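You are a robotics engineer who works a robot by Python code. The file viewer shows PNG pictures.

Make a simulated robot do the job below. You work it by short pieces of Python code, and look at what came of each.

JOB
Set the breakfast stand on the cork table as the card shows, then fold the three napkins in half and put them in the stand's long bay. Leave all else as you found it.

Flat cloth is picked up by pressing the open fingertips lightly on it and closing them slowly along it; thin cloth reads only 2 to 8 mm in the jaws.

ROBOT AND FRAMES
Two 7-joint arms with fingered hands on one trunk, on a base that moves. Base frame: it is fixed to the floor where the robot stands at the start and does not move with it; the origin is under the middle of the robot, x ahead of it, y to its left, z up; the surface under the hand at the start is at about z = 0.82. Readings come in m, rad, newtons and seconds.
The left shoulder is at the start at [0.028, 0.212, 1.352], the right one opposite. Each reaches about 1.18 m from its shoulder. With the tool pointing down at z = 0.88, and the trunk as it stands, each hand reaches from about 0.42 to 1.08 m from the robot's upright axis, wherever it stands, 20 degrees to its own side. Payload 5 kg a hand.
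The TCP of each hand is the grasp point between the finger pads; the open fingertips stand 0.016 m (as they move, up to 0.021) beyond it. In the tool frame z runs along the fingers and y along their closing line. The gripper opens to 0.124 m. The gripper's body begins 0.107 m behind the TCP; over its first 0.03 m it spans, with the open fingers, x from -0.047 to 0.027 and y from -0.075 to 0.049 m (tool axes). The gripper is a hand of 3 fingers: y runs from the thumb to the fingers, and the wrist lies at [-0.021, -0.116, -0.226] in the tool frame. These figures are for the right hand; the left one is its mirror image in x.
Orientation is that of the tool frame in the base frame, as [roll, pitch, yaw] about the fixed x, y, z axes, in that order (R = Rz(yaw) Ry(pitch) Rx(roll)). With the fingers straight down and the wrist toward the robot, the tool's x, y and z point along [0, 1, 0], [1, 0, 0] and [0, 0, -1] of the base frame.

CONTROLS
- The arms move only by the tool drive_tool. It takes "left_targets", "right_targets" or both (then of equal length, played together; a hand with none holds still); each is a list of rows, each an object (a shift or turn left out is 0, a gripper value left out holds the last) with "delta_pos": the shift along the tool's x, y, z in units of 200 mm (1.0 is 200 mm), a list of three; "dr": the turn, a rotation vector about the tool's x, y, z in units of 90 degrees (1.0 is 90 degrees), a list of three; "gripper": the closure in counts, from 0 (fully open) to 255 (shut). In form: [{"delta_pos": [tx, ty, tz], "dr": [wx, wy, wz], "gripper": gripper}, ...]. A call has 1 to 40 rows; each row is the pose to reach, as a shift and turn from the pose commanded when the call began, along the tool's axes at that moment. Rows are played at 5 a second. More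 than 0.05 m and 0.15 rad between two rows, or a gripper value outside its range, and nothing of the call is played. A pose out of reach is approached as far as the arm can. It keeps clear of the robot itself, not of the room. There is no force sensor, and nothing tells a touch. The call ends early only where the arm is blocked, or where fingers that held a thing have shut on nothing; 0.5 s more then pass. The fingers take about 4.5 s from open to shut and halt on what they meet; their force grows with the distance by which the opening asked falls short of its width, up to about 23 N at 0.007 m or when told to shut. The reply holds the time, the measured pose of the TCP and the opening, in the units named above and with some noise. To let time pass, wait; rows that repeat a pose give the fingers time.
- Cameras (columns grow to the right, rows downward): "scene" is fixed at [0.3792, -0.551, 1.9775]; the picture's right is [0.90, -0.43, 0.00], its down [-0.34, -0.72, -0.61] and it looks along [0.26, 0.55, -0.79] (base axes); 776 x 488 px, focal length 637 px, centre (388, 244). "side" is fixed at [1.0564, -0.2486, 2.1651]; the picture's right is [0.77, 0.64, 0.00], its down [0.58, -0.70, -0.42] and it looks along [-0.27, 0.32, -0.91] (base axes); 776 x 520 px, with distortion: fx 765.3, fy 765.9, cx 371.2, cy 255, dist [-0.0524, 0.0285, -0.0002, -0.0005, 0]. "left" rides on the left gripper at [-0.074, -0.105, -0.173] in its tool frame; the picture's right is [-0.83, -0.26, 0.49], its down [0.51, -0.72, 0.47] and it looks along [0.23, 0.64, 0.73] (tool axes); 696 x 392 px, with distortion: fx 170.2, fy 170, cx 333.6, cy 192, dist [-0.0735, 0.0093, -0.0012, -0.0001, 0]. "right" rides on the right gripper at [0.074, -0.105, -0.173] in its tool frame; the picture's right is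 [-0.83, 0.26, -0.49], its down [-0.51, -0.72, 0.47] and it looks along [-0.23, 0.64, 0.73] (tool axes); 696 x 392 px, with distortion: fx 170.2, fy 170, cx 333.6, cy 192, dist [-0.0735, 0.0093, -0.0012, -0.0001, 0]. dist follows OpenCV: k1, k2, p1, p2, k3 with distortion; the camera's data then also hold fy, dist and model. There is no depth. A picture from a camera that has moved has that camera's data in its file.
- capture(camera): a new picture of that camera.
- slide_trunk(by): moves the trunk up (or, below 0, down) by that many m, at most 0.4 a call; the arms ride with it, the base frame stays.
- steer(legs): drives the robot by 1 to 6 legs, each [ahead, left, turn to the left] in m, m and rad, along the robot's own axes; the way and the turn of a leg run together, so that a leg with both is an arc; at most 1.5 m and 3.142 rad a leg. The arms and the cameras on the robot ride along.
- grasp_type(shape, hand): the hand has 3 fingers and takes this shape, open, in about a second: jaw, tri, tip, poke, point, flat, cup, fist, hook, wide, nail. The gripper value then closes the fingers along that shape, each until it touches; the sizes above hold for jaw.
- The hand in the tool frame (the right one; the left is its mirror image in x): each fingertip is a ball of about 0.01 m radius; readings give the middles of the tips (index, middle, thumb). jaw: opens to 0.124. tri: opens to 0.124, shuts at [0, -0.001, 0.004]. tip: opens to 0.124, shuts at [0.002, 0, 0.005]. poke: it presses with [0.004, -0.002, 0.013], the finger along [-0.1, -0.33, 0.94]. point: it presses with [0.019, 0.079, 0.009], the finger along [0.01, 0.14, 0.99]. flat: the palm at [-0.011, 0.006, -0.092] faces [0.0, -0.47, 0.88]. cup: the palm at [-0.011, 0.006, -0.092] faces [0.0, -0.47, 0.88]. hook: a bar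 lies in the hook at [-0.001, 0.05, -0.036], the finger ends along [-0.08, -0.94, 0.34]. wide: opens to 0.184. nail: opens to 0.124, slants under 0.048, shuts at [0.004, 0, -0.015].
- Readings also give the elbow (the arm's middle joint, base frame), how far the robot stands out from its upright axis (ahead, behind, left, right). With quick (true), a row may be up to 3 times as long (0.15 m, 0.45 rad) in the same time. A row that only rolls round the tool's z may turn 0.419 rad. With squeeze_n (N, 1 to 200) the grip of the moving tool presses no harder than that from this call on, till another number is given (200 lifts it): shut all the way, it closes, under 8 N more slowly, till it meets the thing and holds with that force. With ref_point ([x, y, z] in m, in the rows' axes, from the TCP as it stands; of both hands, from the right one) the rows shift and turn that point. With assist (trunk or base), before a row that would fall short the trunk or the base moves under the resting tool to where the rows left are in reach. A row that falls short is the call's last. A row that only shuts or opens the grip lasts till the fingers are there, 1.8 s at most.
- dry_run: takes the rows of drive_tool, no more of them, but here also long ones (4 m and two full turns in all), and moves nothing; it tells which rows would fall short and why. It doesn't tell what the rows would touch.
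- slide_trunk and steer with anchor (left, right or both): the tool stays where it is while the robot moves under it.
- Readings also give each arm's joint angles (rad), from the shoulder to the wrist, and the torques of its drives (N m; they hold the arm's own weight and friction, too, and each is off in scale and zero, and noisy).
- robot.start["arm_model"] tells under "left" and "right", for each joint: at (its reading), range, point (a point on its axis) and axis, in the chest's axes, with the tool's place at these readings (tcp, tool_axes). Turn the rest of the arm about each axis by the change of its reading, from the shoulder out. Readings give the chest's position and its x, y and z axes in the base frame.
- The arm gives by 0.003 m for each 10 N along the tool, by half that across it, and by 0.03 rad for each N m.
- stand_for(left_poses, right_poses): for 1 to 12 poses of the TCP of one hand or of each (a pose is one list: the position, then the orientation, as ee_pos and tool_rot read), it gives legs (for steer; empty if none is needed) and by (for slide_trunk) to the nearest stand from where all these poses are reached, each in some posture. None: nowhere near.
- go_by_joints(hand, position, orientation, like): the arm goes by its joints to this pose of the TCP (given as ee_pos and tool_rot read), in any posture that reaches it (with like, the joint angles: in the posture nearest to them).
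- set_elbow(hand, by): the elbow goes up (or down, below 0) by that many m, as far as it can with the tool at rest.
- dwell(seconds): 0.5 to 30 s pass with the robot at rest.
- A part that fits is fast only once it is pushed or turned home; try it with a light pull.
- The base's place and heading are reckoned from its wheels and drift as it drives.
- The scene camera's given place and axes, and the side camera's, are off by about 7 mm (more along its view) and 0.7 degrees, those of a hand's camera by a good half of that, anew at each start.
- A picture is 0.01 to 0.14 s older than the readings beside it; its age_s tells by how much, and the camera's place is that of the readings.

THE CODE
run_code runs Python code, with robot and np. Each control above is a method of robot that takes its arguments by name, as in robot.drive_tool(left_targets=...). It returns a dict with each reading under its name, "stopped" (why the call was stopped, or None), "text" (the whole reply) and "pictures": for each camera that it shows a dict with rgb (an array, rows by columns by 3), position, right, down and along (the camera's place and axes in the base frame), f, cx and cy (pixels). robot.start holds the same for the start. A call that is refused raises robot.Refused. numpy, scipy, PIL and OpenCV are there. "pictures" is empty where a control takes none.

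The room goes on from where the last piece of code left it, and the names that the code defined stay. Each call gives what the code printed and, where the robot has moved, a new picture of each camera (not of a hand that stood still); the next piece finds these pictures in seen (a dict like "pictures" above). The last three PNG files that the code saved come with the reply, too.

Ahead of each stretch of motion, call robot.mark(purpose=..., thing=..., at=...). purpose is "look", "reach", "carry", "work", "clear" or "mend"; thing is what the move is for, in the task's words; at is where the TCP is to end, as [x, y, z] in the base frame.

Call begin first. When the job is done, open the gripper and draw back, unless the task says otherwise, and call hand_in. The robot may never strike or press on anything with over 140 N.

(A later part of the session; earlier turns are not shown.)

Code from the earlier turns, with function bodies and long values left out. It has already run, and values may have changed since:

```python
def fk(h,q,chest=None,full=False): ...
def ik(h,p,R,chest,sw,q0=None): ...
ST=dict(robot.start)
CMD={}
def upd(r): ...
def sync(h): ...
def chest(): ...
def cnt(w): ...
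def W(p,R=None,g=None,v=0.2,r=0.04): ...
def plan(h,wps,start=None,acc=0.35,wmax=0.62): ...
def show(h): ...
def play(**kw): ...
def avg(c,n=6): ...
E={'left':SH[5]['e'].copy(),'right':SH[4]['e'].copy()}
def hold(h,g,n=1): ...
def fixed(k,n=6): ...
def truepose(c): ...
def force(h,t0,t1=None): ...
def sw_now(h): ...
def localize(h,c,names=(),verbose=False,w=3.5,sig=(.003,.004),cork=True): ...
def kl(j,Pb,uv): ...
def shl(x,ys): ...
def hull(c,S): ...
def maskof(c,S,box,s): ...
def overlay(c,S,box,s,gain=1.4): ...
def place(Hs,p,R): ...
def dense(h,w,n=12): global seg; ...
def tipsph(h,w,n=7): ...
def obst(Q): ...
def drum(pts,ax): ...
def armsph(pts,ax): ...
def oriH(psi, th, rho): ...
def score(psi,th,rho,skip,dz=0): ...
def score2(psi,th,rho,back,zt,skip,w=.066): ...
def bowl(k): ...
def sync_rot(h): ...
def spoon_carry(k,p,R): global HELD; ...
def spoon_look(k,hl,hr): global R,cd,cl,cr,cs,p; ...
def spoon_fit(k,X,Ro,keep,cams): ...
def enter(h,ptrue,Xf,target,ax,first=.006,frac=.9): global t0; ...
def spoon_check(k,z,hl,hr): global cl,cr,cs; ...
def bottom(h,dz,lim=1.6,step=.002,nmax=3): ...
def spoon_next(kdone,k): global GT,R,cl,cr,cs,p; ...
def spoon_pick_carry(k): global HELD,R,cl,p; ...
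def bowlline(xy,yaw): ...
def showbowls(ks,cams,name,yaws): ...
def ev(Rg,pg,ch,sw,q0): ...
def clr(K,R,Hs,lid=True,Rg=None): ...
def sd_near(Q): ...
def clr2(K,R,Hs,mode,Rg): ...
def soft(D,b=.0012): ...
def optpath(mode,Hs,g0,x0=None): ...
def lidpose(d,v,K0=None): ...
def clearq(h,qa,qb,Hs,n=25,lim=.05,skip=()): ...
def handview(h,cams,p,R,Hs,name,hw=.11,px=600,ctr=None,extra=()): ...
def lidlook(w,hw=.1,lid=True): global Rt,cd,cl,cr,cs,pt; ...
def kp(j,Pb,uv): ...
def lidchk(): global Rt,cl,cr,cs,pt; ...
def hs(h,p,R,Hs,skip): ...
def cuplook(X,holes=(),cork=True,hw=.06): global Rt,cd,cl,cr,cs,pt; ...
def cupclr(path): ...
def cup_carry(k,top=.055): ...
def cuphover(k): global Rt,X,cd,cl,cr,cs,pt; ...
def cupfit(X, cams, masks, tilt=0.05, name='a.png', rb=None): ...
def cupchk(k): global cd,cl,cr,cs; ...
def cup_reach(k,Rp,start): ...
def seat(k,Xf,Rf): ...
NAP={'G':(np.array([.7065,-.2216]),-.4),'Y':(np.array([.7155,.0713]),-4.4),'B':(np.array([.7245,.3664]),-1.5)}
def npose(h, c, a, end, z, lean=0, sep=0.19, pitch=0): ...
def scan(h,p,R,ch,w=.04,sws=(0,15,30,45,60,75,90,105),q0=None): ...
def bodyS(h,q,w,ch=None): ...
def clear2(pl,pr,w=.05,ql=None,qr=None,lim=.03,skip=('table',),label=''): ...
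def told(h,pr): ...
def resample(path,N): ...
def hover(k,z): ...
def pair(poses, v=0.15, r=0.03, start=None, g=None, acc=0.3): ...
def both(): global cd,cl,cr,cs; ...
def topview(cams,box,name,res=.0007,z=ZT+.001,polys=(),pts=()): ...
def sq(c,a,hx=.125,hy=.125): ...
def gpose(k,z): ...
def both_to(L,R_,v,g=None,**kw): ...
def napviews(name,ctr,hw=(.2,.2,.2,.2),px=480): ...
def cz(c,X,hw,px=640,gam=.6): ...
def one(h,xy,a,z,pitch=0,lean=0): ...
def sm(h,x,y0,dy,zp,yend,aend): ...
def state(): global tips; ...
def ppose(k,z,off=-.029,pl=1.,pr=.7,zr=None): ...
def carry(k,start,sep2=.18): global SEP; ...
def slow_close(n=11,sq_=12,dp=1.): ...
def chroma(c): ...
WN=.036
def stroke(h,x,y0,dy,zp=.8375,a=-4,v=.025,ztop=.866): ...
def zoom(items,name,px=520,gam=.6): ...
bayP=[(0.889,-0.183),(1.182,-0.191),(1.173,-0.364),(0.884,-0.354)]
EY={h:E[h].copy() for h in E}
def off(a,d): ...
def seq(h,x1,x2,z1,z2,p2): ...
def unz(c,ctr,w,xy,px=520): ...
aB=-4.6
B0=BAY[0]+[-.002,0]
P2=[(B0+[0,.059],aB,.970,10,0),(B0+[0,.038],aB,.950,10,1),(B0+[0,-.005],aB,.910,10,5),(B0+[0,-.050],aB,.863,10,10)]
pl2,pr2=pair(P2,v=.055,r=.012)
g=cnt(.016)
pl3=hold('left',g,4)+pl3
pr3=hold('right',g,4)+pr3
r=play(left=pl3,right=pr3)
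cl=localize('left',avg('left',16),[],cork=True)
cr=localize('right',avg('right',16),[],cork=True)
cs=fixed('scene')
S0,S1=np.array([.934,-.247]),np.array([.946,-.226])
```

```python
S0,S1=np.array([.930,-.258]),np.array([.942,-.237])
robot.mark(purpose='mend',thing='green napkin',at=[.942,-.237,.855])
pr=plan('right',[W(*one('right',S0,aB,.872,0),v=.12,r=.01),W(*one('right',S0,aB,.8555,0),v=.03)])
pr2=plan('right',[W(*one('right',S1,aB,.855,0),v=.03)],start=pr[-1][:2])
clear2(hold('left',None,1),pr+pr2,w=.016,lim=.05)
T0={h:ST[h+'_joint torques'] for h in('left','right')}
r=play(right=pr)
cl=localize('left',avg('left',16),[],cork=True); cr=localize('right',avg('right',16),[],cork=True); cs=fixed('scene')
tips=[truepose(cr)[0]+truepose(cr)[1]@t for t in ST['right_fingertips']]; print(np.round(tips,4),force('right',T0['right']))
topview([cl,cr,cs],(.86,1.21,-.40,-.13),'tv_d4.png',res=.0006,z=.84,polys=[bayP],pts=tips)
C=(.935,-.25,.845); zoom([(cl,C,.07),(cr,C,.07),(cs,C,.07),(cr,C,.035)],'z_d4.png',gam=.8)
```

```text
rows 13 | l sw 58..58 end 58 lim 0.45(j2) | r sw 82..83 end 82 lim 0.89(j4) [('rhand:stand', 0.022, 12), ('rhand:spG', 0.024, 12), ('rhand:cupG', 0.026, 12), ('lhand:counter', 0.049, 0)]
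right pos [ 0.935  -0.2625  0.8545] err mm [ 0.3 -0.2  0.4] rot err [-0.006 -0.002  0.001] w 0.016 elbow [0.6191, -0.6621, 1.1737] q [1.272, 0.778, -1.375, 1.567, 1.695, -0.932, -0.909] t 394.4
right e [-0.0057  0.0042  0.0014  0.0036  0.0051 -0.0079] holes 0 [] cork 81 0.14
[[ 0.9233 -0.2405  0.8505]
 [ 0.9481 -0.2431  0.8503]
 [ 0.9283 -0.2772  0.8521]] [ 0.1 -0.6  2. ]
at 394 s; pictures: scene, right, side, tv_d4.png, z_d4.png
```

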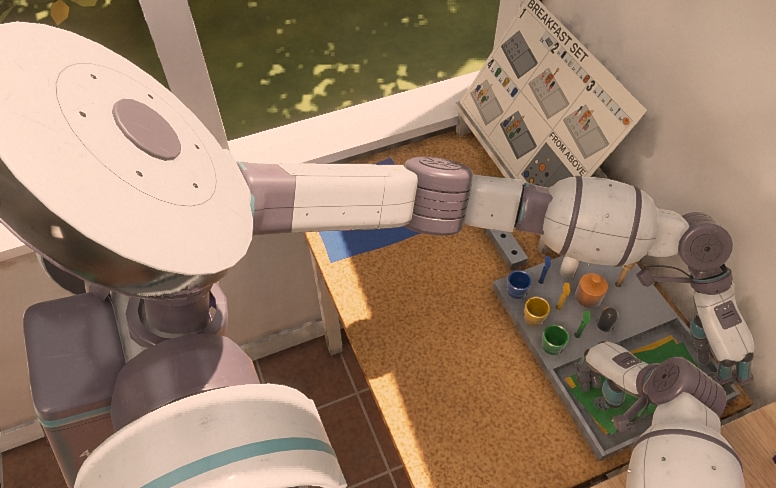

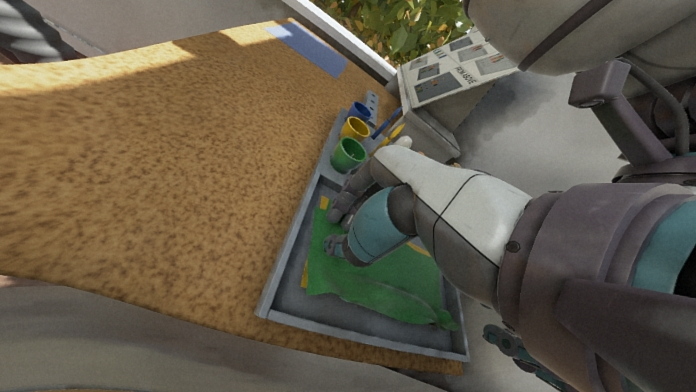

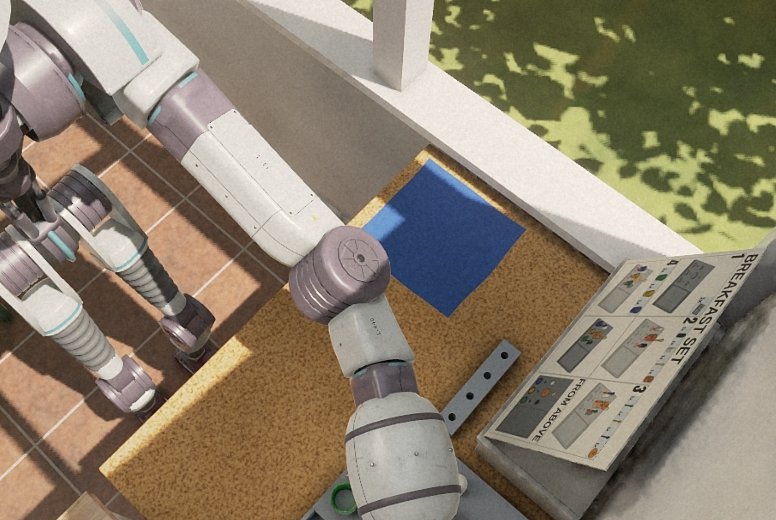

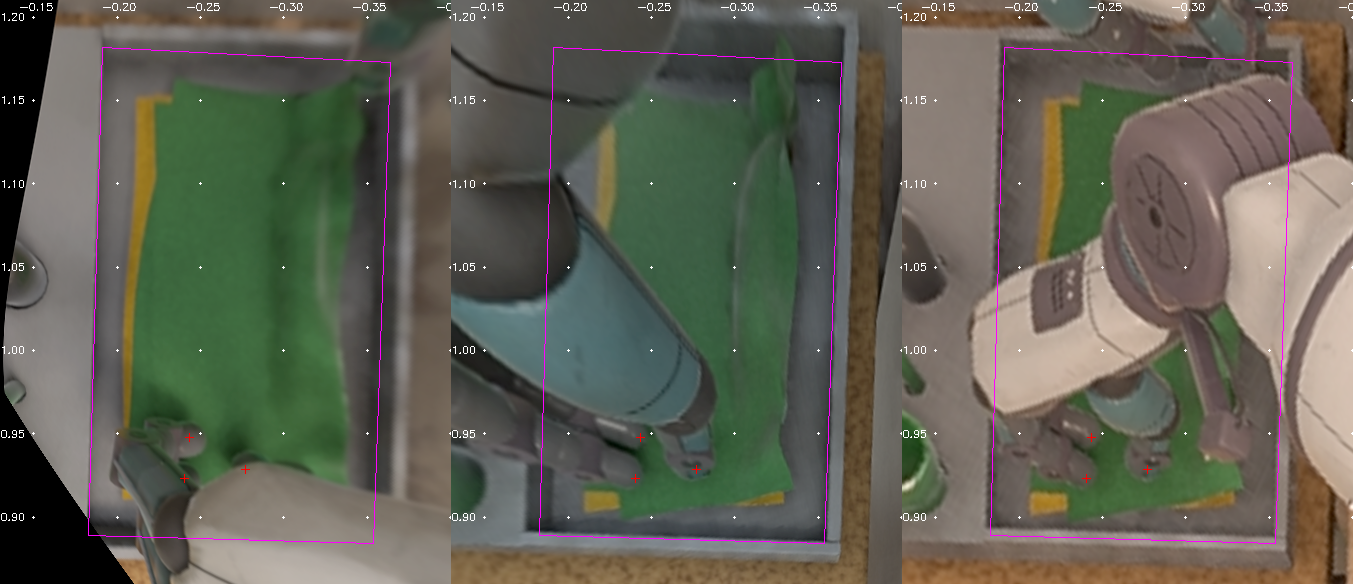

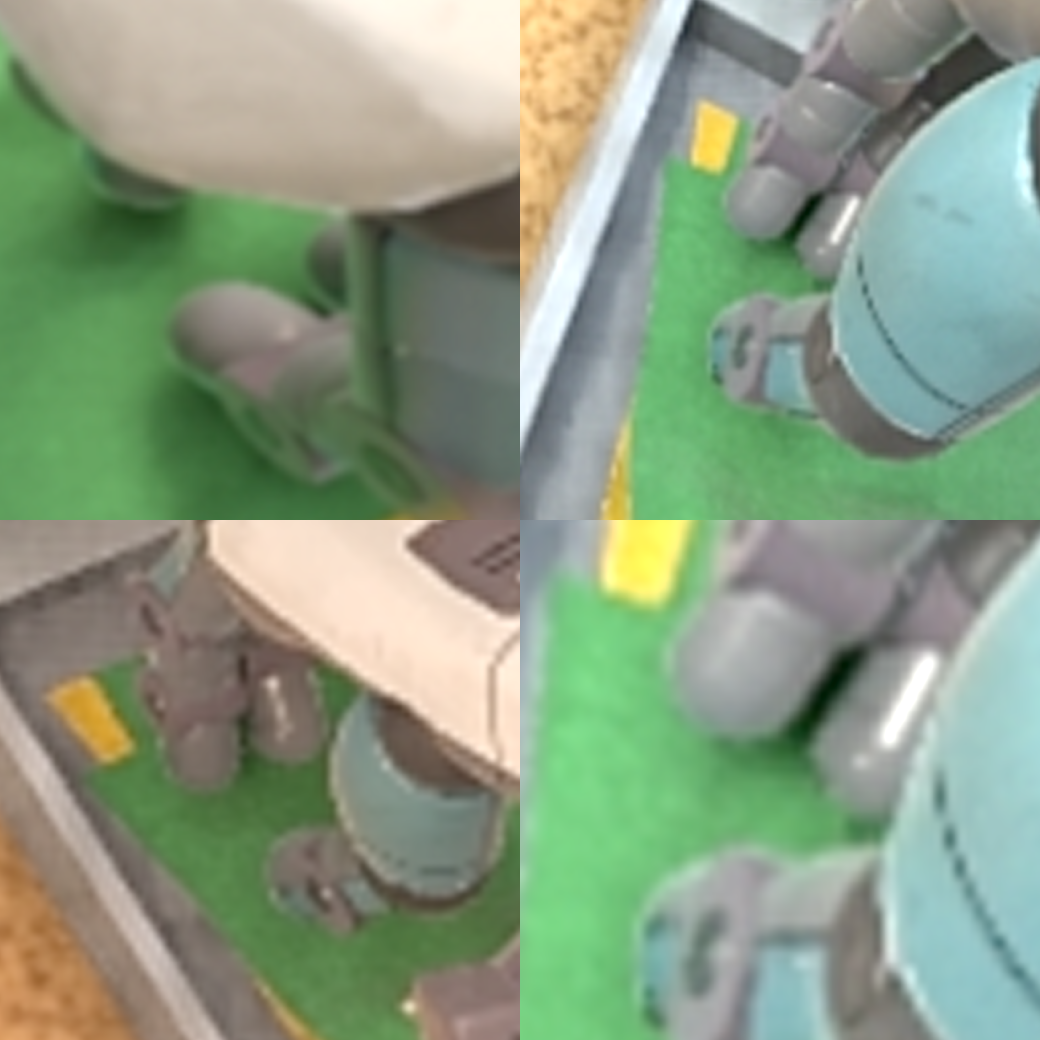

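```python
T0['right']=ST['right_joint torques']
zt=.8520
pr=[(*one('right',S0,aB,zt+.001,0),None),(*one('right',S0,aB,zt,0),None)]+[(*one('right',S0+(S1-S0)*t,aB,zt,0),None) for t in(.12,.25,.38)]
r=play(right=pr)
def chk(n):
    global cl,cr,cs,tips
    cl=localize('left',avg('left',16),[],cork=True); cr=localize('right',avg('right',16),[],cork=True); cs=fixed('scene')
    tips=[truepose(cr)[0]+truepose(cr)[1]@t for t in ST['right_fingertips']]; print(np.round(tips,4),force('right',T0['right']))
    topview([cl,cr,cs],(.86,1.21,-.40,-.13),'tv_%s.png'%n,res=.0006,z=.836,polys=[bayP],pts=tips)
    C=(.935,-.25,.845); zoom([(cl,C,.07),(cr,C,.07),(cs,C,.07),(cr,(.92,-.22,.836),.035)],'z_%s.png'%n,gam=.8)
chk('d5')
```

```text
right pos [ 0.9392 -0.255   0.8506] err mm [-0.1 -0.7  0. ] rot err [-0.005 -0.002 -0.001] w 0.016 elbow [0.623, -0.6551, 1.1702] q [1.271, 0.759, -1.374, 1.55, 1.689, -0.932, -0.908] t 395.8
right e [-0.0058  0.0041  0.0016  0.0034  0.0049 -0.0076] holes 0 [] cork 81 0.14
[[ 0.9275 -0.2331  0.8464]
 [ 0.9522 -0.2357  0.8462]
 [ 0.9324 -0.2698  0.848 ]] [ 0.2 -1.   0.3]
at 396 s; pictures: scene, right, side, tv_d5.png, z_d5.png
```

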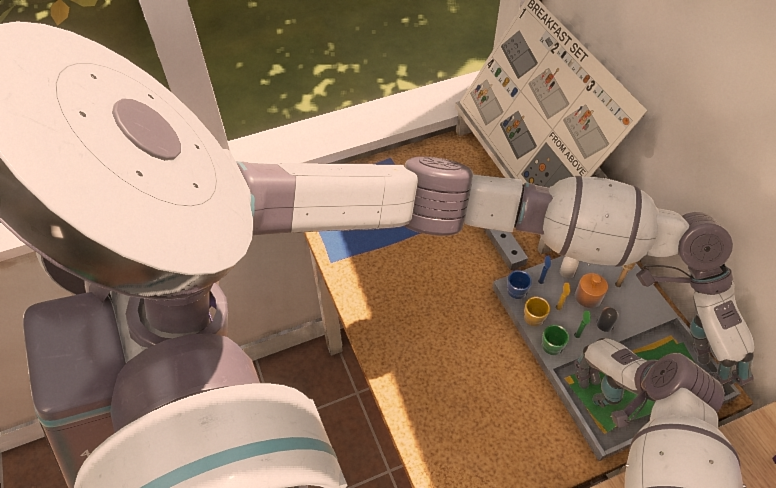

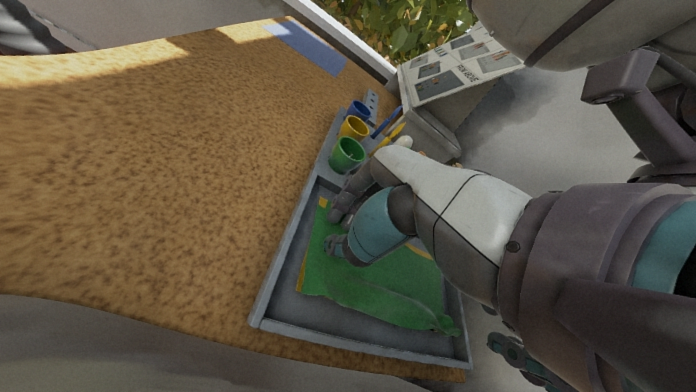

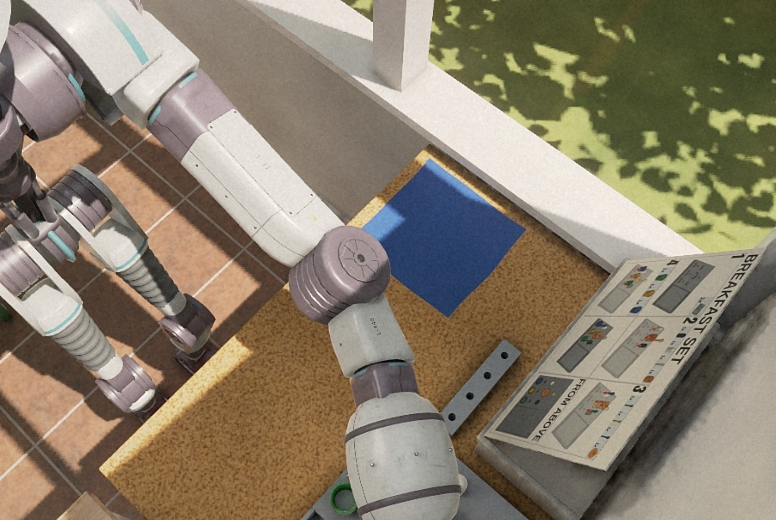

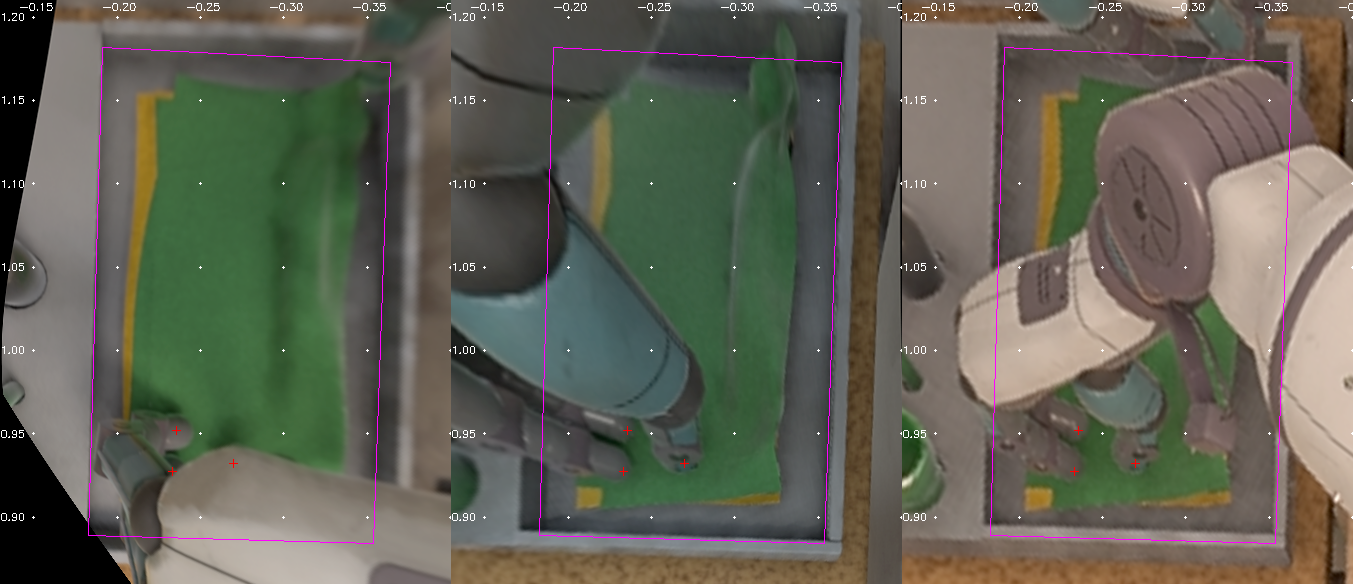

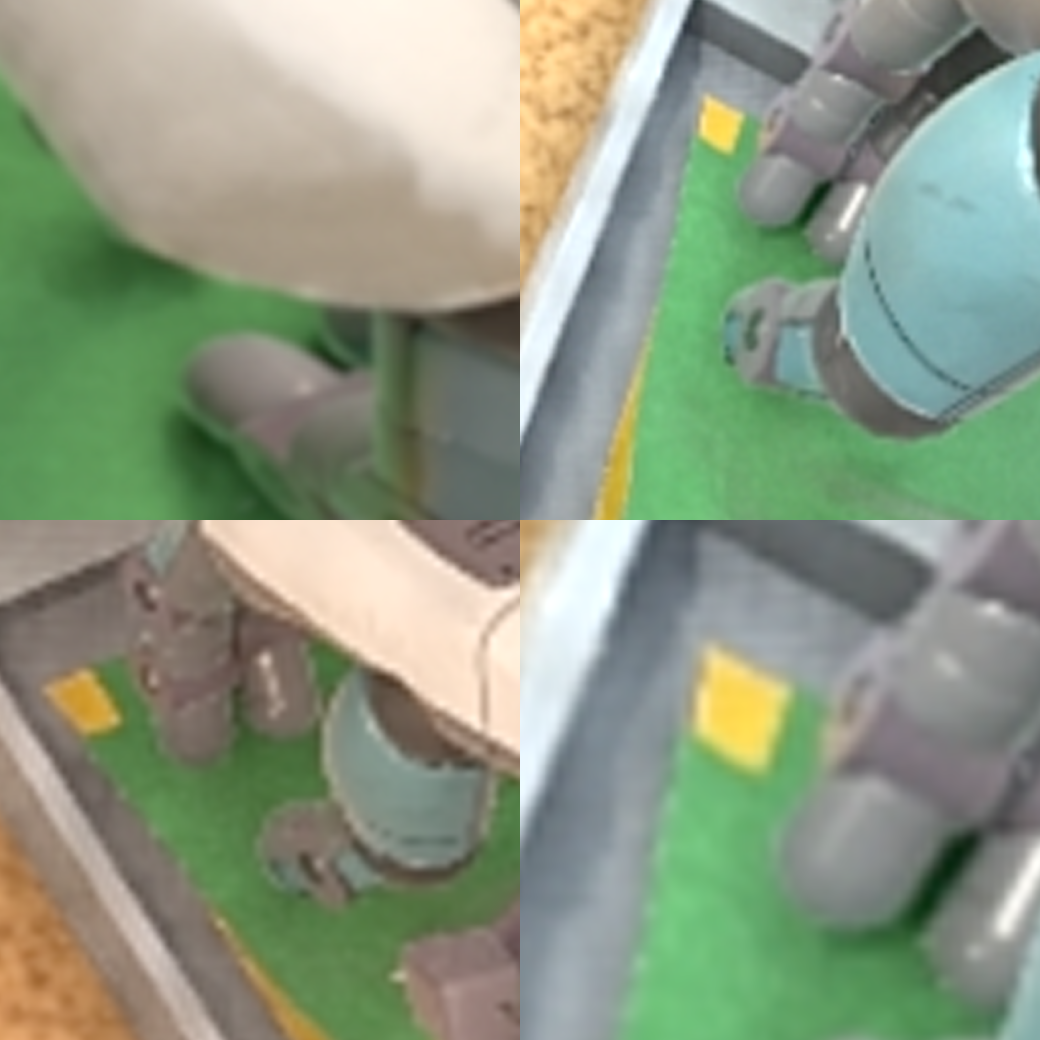

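```python
Sa=S0+(S1-S0)*.38; Sb=Sa+[.008,.014]
pr=[(*one('right',Sa+(Sb-Sa)*t,aB,zt,0),None) for t in(.2,.45,.7,.9,1,1)]
pr+=plan('right',[W(*one('right',Sb,aB,.868,0),v=.05,r=.006),W(*one('right',Sb+[-.012,-.03],aB,.925,0),v=.12)],start=pr[-1][:2])
clear2(hold('left',None,1),pr,w=.016,lim=.05)
r=play(right=pr)
chk('d6')
```

```text
rows 12 | l sw 58..58 end 58 lim 0.45(j2) | r sw 81..82 end 82 lim 0.87(j4) [('rhand:stand', 0.019, 4), ('rhand:spG', 0.023, 4), ('rhand:cupG', 0.025, 4), ('lhand:counter', 0.049, 0)]
right pos [ 0.9359 -0.2712  0.9241] err mm [ 0.6 -0.9  0.5] rot err [-0.002 -0.002 -0.002] w 0.016 elbow [0.6169, -0.679, 1.2038] q [1.346, 0.826, -1.349, 1.642, 1.726, -1.0, -0.852] t 398.7
right e [-0.0056  0.0037  0.0013  0.0027  0.0038 -0.008 ] holes 0 [] cork 77 0.12
[[ 0.9242 -0.2494  0.9198]
 [ 0.9489 -0.252   0.9197]
 [ 0.9291 -0.2861  0.9213]] [-0.3 -0.4 -0.7]
at 399 s; pictures: scene, right, side, tv_d6.png, z_d6.png
```

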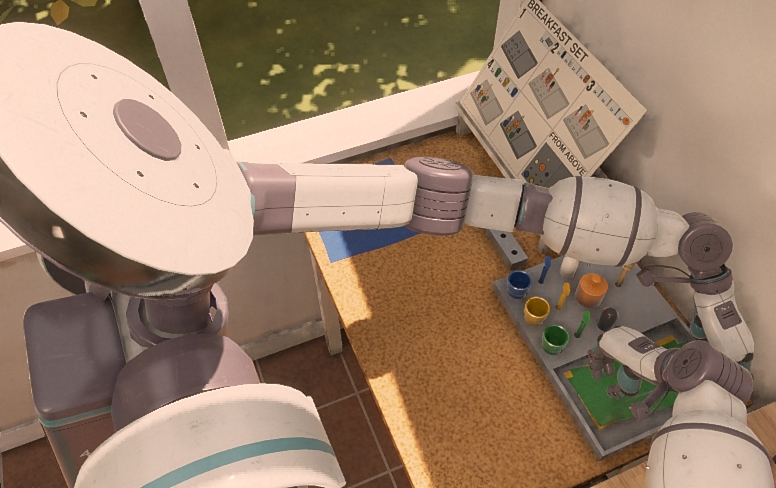

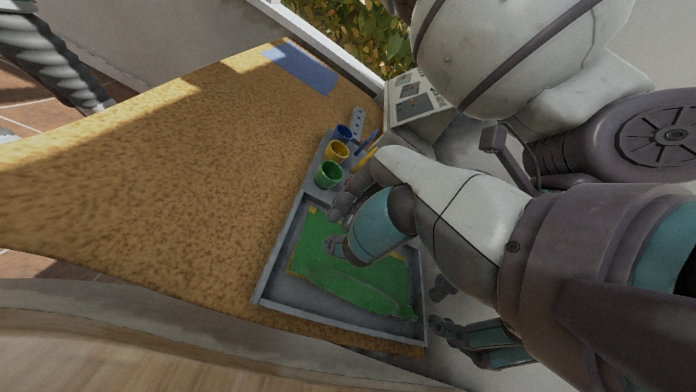

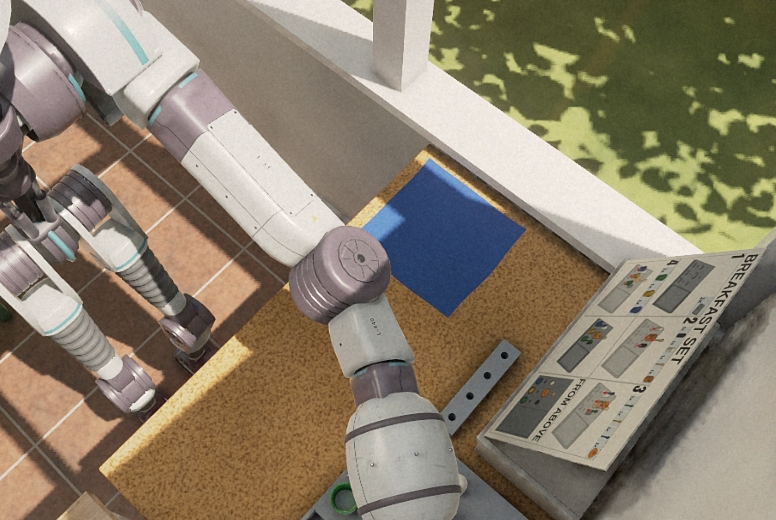

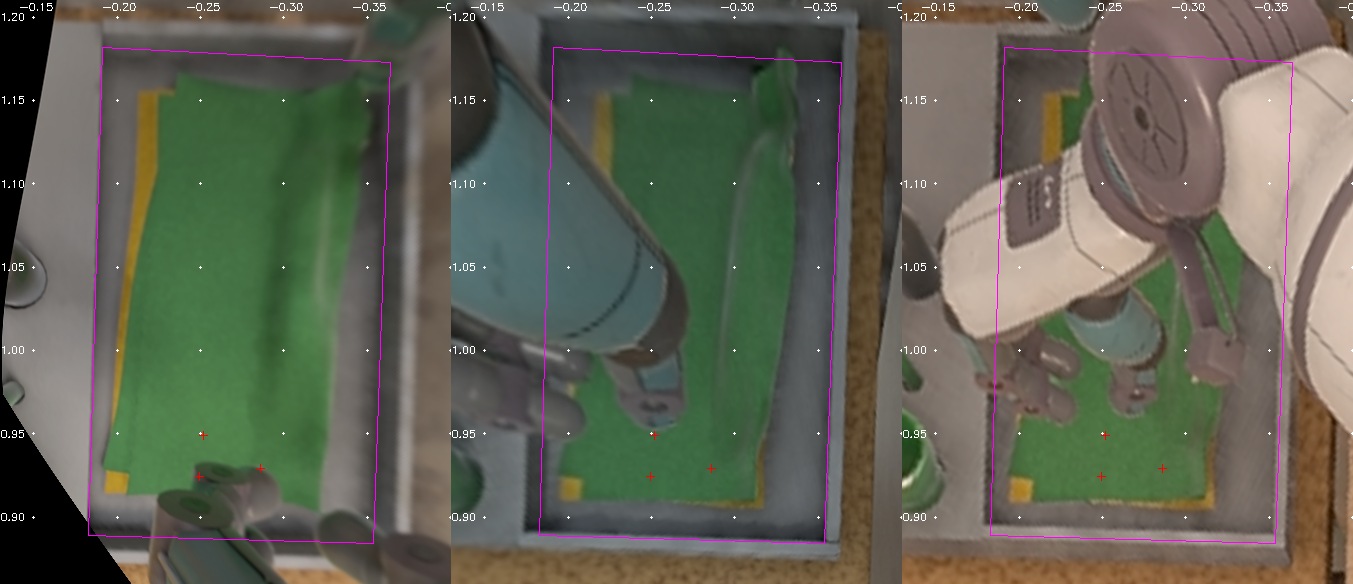

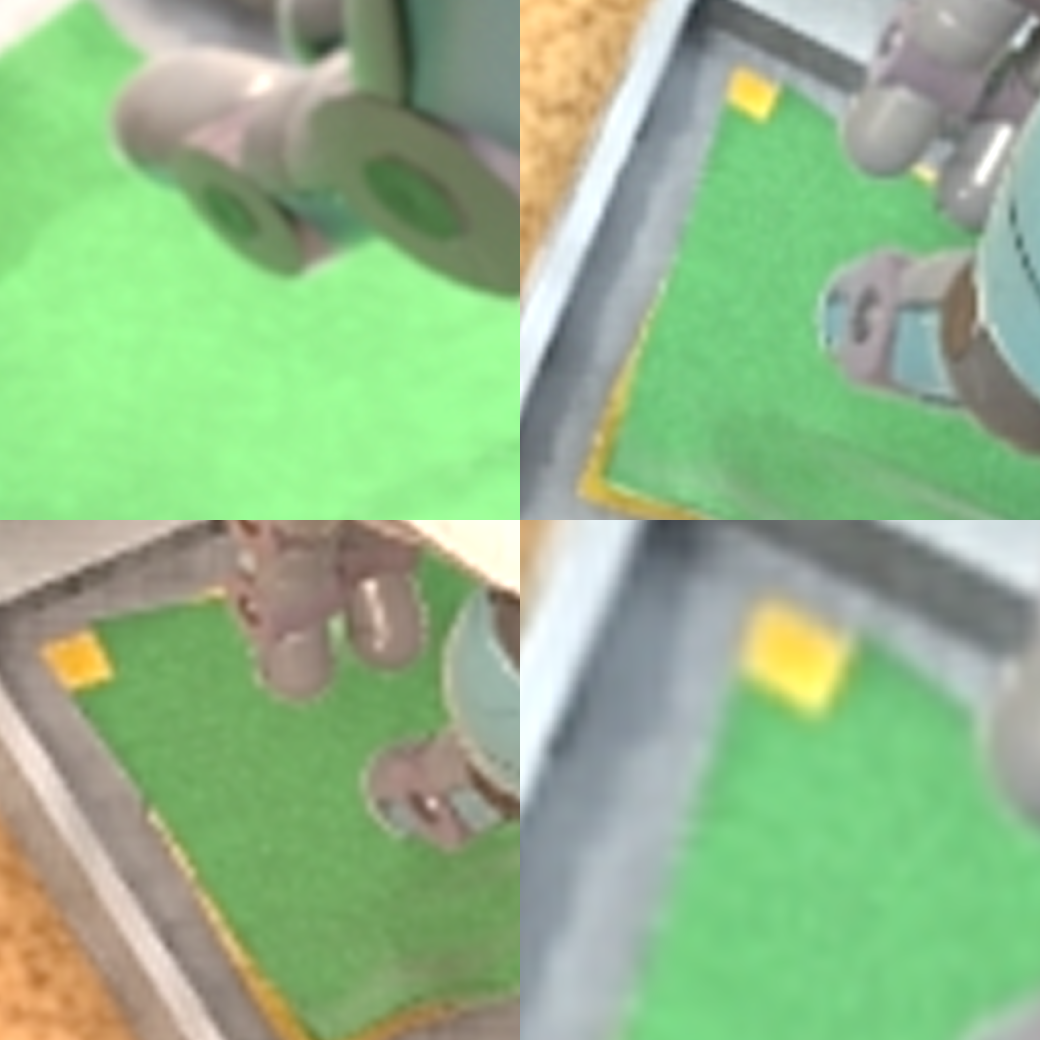

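```python
cd=fixed('side')
cB,aBl=NAP['B']; print(NAP['B'])
topview([cs,cd],(.56,.89,.20,.53),'tv_e1.png',res=.0005,polys=[sq(cB,aBl)])
```

```text
(array([0.7245, 0.3664]), -1.5)
at 399 s; pictures: tv_e1.png
```

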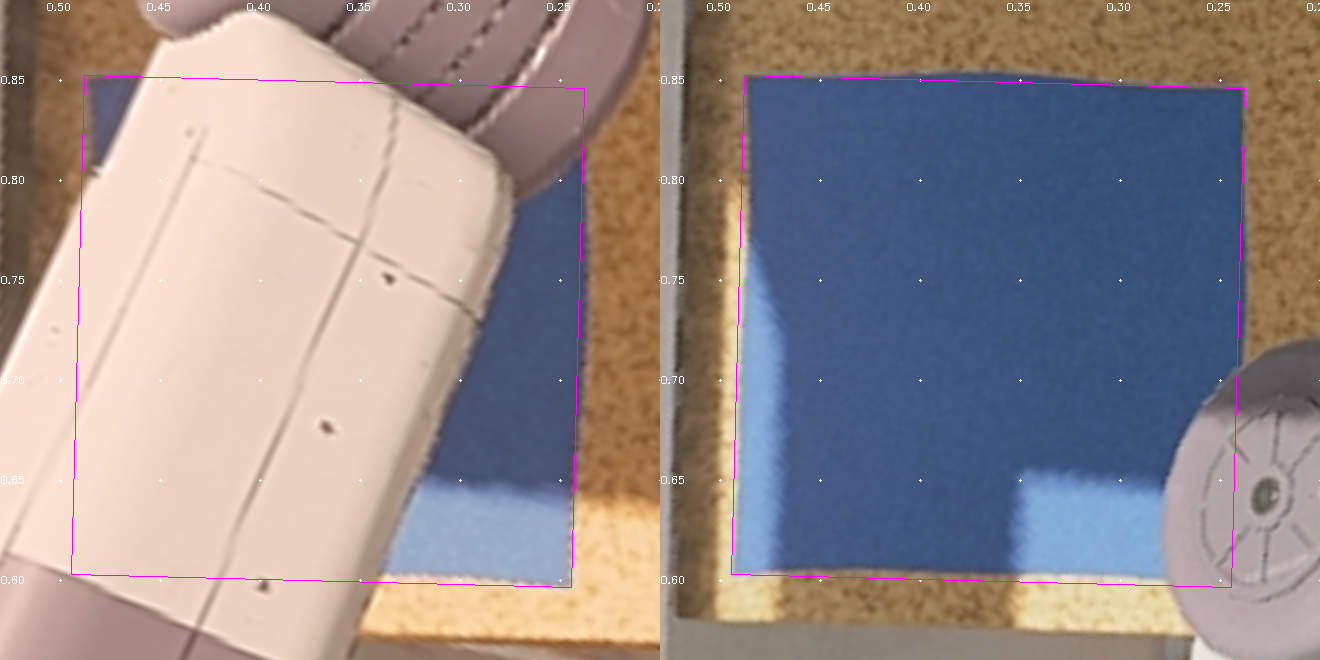

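```python
NAP['B']=(np.array([.729,.3645]),-1.8); cB,aBl=NAP['B']
print(sw_now('left'),sw_now('right'))
SEP=.19
g=cnt(WN)
PB=[(np.array([.80,-.265]),-3,.965,4,0),(np.array([.735,.05]),-2,.94,0,0),(cB,aBl,.885,0,0),(cB,aBl,.855,0,0)]
pl,pr=pair(PB,v=[.2,.22,.2,.06],r=[.08,.08,.015,0],g=g)
ql,qr=clear2(pl,pr,w=.036,lim=.06)
print(ql.round(2),qr.round(2))
```

```text
58.94991690574879 82.42476659971362
 rows 26 | l sw 59..94 end 94 lim 0.47(j2) | r sw 60..86 end 60 lim 0.15(j2) [('larm:post', -0.033, 22), ('larm:pane', 0.008, 23), ('lhand:counter', 0.043, 0), ('lhand:cupG', 0.053, 10), ('lhand:cupY', 0.054, 11), ('lhand:cupB', 0.057, 13), ('larm:wall', 0.058, 0), ('rhand:spG', 0.059, 0)]
[ 0.97  1.24 -1.07  1.45  2.04 -1.23 -1.66] [ 1.17 -0.25 -1.59  1.41  0.86 -0.97  0.14]
at 399 s; pictures: none, as the robot has not moved
```

```python
q0=np.array(ST['left_joint angles']); p0,R0_=CMD['left']
z0=fk('left',q0,chest(),True)[2][3]
for sw in(15,20,25,30):
    q,pts,e=ik('left',p0,R0_,chest(),sw,q0); print(sw,'elbow dz',(pts[3]-z0).round(3),q.round(2),round(e,4))
    clear2(pl,pr,w=.036,ql=q,lim=.05)
pe,pre=pair([(cB,aBl,.837,0,0)],start=(pl[-1][:2],pr[-1][:2]))
for sw in(45,50,55,60,65,70):
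    q,pts,e=ik('left',*pe[-1][:2],chest(),sw,ql); print(sw,pts[3].round(3),q.round(2))
    clear2(pe[-1:],pre[-1:],w=.036,ql=q,qr=qr,lim=.06)
```

```text
15 elbow dz [-0.041 -0.079 -0.062] [ 1.18 -0.15 -0.42  0.8   0.92 -1.33 -1.33] 0.0
 rows 26 | l sw 15..39 end 39 lim 0.10(j6) | r sw 60..86 end 60 lim 0.15(j2) [('larm-rhand', -0.012, 21), ('lhand:counter', 0.043, 0)]
20 elbow dz [-0.036 -0.068 -0.059] [ 1.19 -0.12 -0.5   0.8   1.   -1.3  -1.31] 0.0
 rows 26 | l sw 20..46 end 46 lim 0.19(j6) | r sw 60..86 end 60 lim 0.15(j2) [('larm-rhand', 0.006, 22), ('lhand:counter', 0.043, 0)]
25 elbow dz [-0.032 -0.057 -0.054] [ 1.21 -0.09 -0.58  0.8   1.07 -1.27 -1.29] 0.0
 rows 26 | l sw 25..53 end 53 lim 0.28(j6) | r sw 60..86 end 60 lim 0.15(j2) [('larm-rhand', 0.025, 22), ('larm:post', 0.036, 22), ('lhand:counter', 0.043, 0), ('larm:pane', 0.048, 23)]
30 elbow dz [-0.027 -0.047 -0.048] [ 1.23 -0.07 -0.66  0.8   1.15 -1.24 -1.27] 0.0
 rows 26 | l sw 30..61 end 61 lim 0.35(j2) | r sw 60..86 end 60 lim 0.15(j2) [('larm:post', 0.015, 22), ('larm:pane', 0.039, 23), ('lhand:counter', 0.043, 0), ('larm-rhand', 0.045, 22)]
45 [0.414 0.398 1.019] [ 0.47  0.75  0.04  1.43  1.37 -1.79 -1.61]
 rows 1 | l sw 45..45 end 45 lim 0.22(j6) | r sw 60..60 end 60 lim 0.15(j2) [('larm-rhand', 0.01, 0)]
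50 [0.41  0.415 1.036] [ 0.47  0.8  -0.03  1.43  1.44 -1.73 -1.6 ]
 rows 1 | l sw 50..50 end 50 lim 0.28(j6) | r sw 60..60 end 60 lim 0.15(j2) [('larm-rhand', 0.022, 0), ('larm:post', 0.055, 0), ('larm:pane', 0.056, 0)]
55 [0.408 0.431 1.053] [ 0.47  0.85 -0.1   1.43  1.5  -1.67 -1.59]
 rows 1 | l sw 55..55 end 55 lim 0.34(j6) | r sw 60..60 end 60 lim 0.15(j2) [('larm-rhand', 0.034, 0), ('larm:post', 0.042, 0), ('larm:pane', 0.05, 0)]
60 [0.407 0.446 1.071] [ 0.49  0.91 -0.18  1.43  1.57 -1.61 -1.59]
 rows 1 | l sw 60..60 end 60 lim 0.39(j6) | r sw 60..60 end 60 lim 0.15(j2) [('larm:post', 0.028, 0), ('larm:pane', 0.045, 0), ('larm-rhand', 0.047, 0)]
65 [0.407 0.46  1.091] [ 0.51  0.96 -0.26  1.43  1.63 -1.55 -1.59]
 rows 1 | l sw 65..65 end 65 lim 0.45(j6) | r sw 60..60 end 60 lim 0.15(j2) [('larm:post', 0.016, 0), ('larm:pane', 0.038, 0), ('larm-rhand', 0.059, 0)]
70 [0.408 0.472 1.111] [ 0.54  1.02 -0.36  1.43  1.7  -1.49 -1.6 ]
 rows 1 | l sw 70..70 end 70 lim 0.51(j6) | r sw 60..60 end 60 lim 0.15(j2) [('larm:post', 0.005, 0), ('larm:pane', 0.031, 0)]
at 399 s; pictures: none, as the robot has not moved
```

```python
E['right'][:3]=EY['right'][:3]; E['left'][:3]=EY['left'][:3]
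robot.mark(purpose='reach',thing='blue napkin',at=[.824,.3615,.836])
pl,pr=pair([(np.array([.80,-.265]),-3,.965,4,0),(np.array([.735,.05]),-2,.93,0,0)],v=[.2,.22],r=[.08,0],g=g)
ql,qr=clear2(pl,pr,w=.036,lim=.06)
r=play(left=pl,right=pr)
print(sw_now('left'),sw_now('right'))
pl,pr=pair([(cB,aBl,.885,0,0),(cB,aBl,.855,0,0)],v=[.15,.06],r=[.015,0],g=g)
q0=np.array(ST['left_joint angles']); z0=fk('left',q0,chest(),True)[2][3]
for sw in(40,43,46,49,52):
    q,pts,e=ik('left',*CMD['left'],chest(),sw,q0); print(sw,'elbow dz',(pts[3]-z0).round(3),q.round(2),round(e,4))
    clear2(pl,pr,w=.036,ql=q,lim=.05)
```

```text
rows 17 | l sw 59..80 end 80 lim 0.47(j2) | r sw 68..86 end 68 lim 0.22(j4) [('larm:post', 0.039, 16), ('lhand:counter', 0.043, 0), ('lhand:cupY', 0.047, 12), ('lhand:cupG', 0.049, 10), ('lhand:cupB', 0.052, 14), ('larm:wall', 0.058, 0)]
left pos [0.8284 0.0478 0.9282] err mm [-0.2 -0.2  0.2] rot err [ 0.    -0.003  0.004] w 0.0351 elbow [0.526, 0.4598, 1.1861] q [1.121, 1.011, -1.136, 1.895, 1.691, -1.093, -0.925] t 402.5
right pos [0.6445 0.0514 0.9278] err mm [ 0.7  0.1 -0.5] rot err [-0.004 -0.002 -0.002] w 0.035 elbow [0.6819, -0.5049, 1.1069] q [1.229, 0.401, -1.499, 2.147, 0.932, -1.084, 0.175] t 402.5
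80.01581248491631 68.12714757013136
40 elbow dz [-0.048 -0.13  -0.197] [ 0.61  0.59 -0.31  1.89  1.31 -1.68 -0.97] 0.0
 rows 15 | l sw 40..53 end 53 lim 0.28(j6) | r sw 59..67 end 59 lim 0.14(j2) [('larm-rhand', 0.025, 11), ('larm:post', 0.037, 11), ('larm:pane', 0.048, 12)]
43 elbow dz [-0.046 -0.116 -0.185] [ 0.62  0.63 -0.35  1.89  1.34 -1.64 -0.96] 0.0
 rows 15 | l sw 43..56 end 56 lim 0.32(j6) | r sw 59..67 end 59 lim 0.14(j2) [('larm:post', 0.028, 11), ('larm-rhand', 0.033, 11), ('larm:pane', 0.045, 12)]
46 elbow dz [-0.044 -0.103 -0.173] [ 0.64  0.67 -0.4   1.89  1.37 -1.59 -0.95] 0.0
 rows 15 | l sw 46..59 end 59 lim 0.36(j6) | r sw 59..67 end 59 lim 0.14(j2) [('larm:post', 0.019, 11), ('larm:pane', 0.04, 12), ('larm-rhand', 0.042, 11)]
49 elbow dz [-0.042 -0.09  -0.16 ] [ 0.66  0.71 -0.44  1.89  1.4  -1.55 -0.94] 0.0
 rows 15 | l sw 49..63 end 63 lim 0.40(j6) | r sw 59..67 end 59 lim 0.14(j2) [('larm:post', 0.01, 11), ('larm:pane', 0.036, 12)]
52 elbow dz [-0.039 -0.077 -0.147] [ 0.69  0.74 -0.49  1.89  1.43 -1.51 -0.93] 0.0
 rows 15 | l sw 52..66 end 66 lim 0.44(j6) | r sw 59..67 end 59 lim 0.14(j2) [('larm:post', 0.002, 11), ('larm:pane', 0.031, 12)]
at 402 s; pictures: scene, right, left, side
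```

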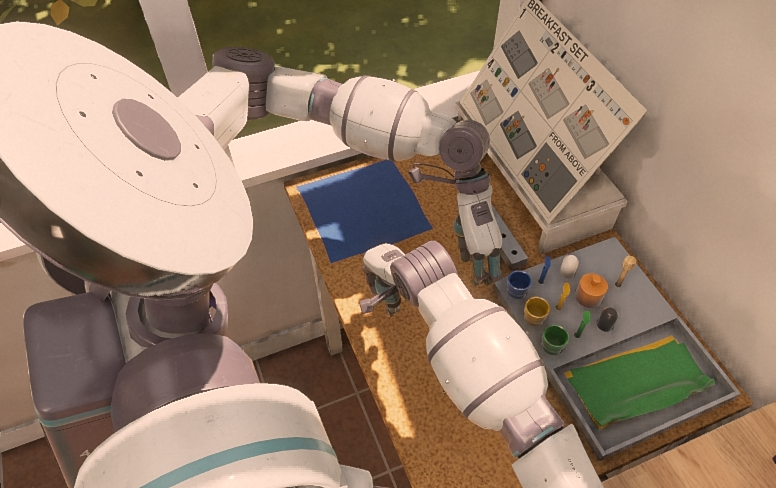

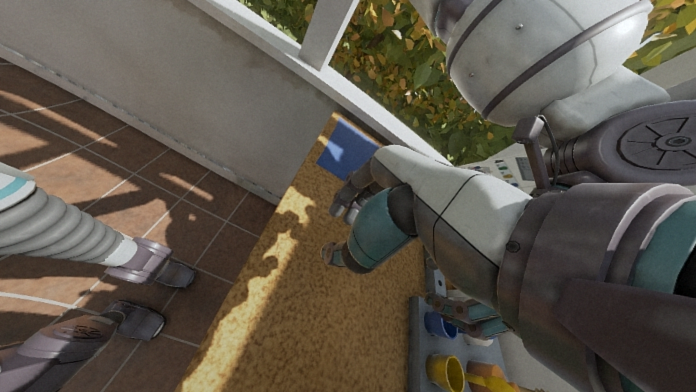

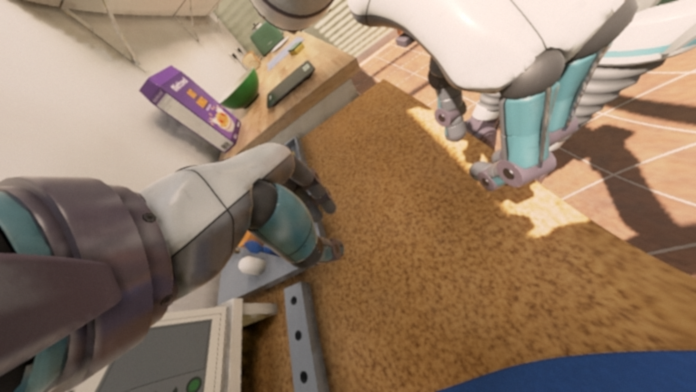

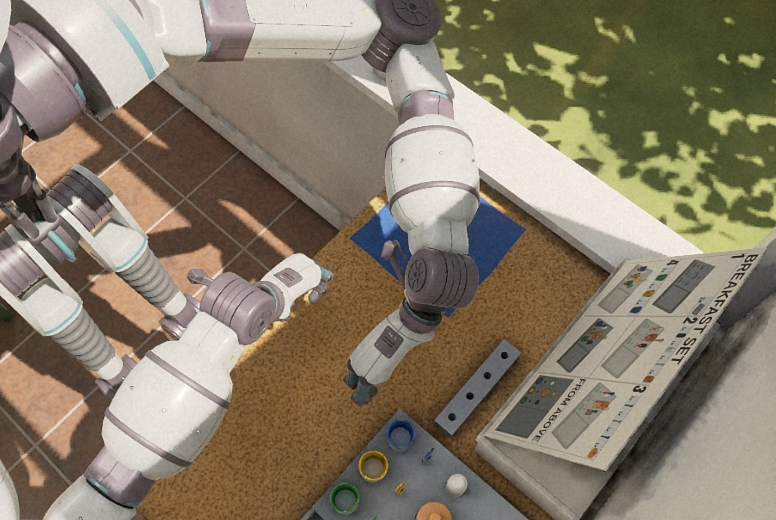

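```python
for sw in(70,60,50,42):
    q,pts,e=ik('left',*CMD['left'],chest(),sw,q0); clear2(hold('left',None),hold('right',None),w=.036,ql=q,lim=.07)
r=upd(robot.set_elbow(hand='left',by=-.189)); print(r['stopped']); show('left'); print(sw_now('left'))
pl,pr=pair([(cB+[0,-.10],aBl,.89,0,0),(cB,aBl,.870,0,0),(cB,aBl,.853,0,0)],v=[.15,.1,.05],r=[.04,.012,0],g=g)
clear2(pl,pr,w=.036,lim=.06)
```

```text
rows 1 | l sw 70..70 end 70 lim 0.62(j4) | r sw 68..68 end 68 lim 0.37(j4) [('larm:post', 0.047, 0), ('lhand:cupB', 0.056, 0)]
 rows 1 | l sw 60..60 end 60 lim 0.62(j6) | r sw 68..68 end 68 lim 0.37(j4) [('lhand:cupB', 0.056, 0), ('larm:post', 0.066, 0)]
 rows 1 | l sw 50..50 end 50 lim 0.47(j6) | r sw 68..68 end 68 lim 0.37(j4) [('lhand:cupB', 0.056, 0)]
 rows 1 | l sw 42..42 end 42 lim 0.36(j6) | r sw 68..68 end 68 lim 0.37(j4) [('lhand:cupB', 0.056, 0)]
None
left pos [0.8287 0.0476 0.928 ] err mm [ 0.1 -0.4  0. ] rot err [ 0.001 -0.003 -0.   ] w 0.0351 elbow [0.4781, 0.3398, 0.9979] q [0.618, 0.618, -0.339, 1.894, 1.33, -1.646, -0.96] t 404.6
42.03716275143746
 rows 16 | l sw 42..55 end 55 lim 0.32(j6) | r sw 59..67 end 59 lim 0.14(j2) [('larm:post', 0.033, 13), ('larm-rhand', 0.033, 13), ('larm:pane', 0.047, 14), ('lhand:cupB', 0.057, 0)]
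at 405 s; pictures: scene, side
```

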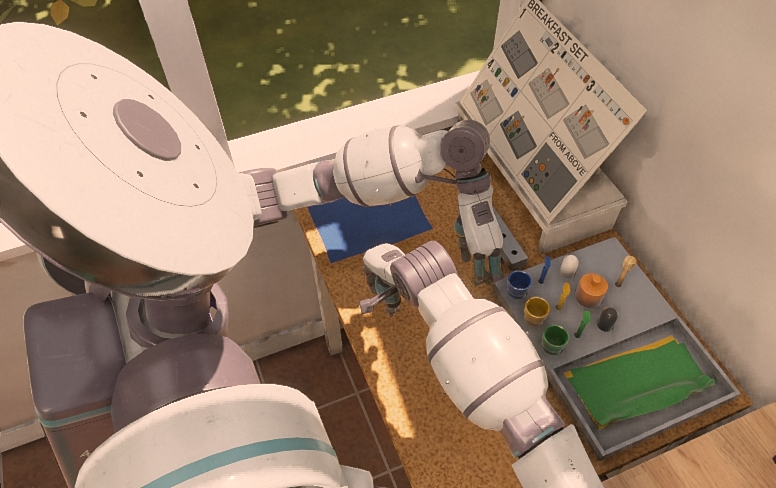

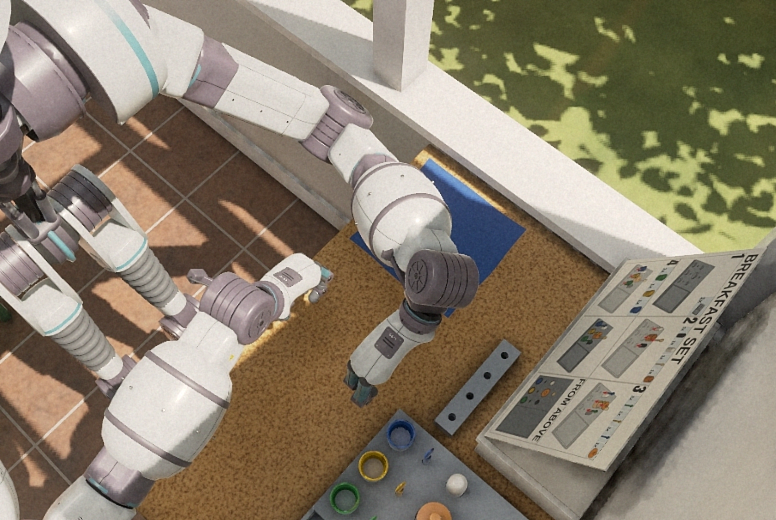

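```python
pl,pr=pair([(cB+[0,-.065],aBl,.88,0,0)],v=.16,g=g)
clear2(pl,pr,w=.036,lim=.06)
r=play(left=pl,right=pr); print(sw_now('left'),sw_now('right'))
pl,pr=pair([(cB,aBl,.868,0,0),(cB,aBl,.853,0,0)],v=[.08,.05],r=[.012,0],g=g)
clear2(pl,pr,w=.036,lim=.06)
```

```text
rows 11 | l sw 42..53 end 53 lim 0.34(j6) | r sw 60..67 end 60 lim 0.28(j2) [('larm-rhand', 0.041, 10), ('larm:post', 0.043, 10), ('lhand:cupB', 0.057, 0)]
left pos [0.8224 0.2977 0.8788] err mm [-0.3 -0.1  0.8] rot err [-0.002  0.     0.005] w 0.0351 elbow [0.4069, 0.4309, 1.0529] q [0.471, 0.857, -0.12, 1.604, 1.525, -1.658, -1.408] t 407.2
right pos [0.639  0.3005 0.8774] err mm [ 1.3  0.  -0.9] rot err [-0.006  0.    -0.007] w 0.035 elbow [0.6819, -0.257, 1.078] q [1.182, -0.124, -1.557, 1.607, 0.843, -1.044, 0.187] t 407.2
54.231008881820664 60.45026222419923
 rows 7 | l sw 54..56 end 56 lim 0.33(j6) | r sw 59..60 end 59 lim 0.14(j2) [('larm:post', 0.032, 4), ('larm-rhand', 0.034, 4), ('larm:pane', 0.046, 5)]
at 407 s; pictures: scene, right, left, side
```

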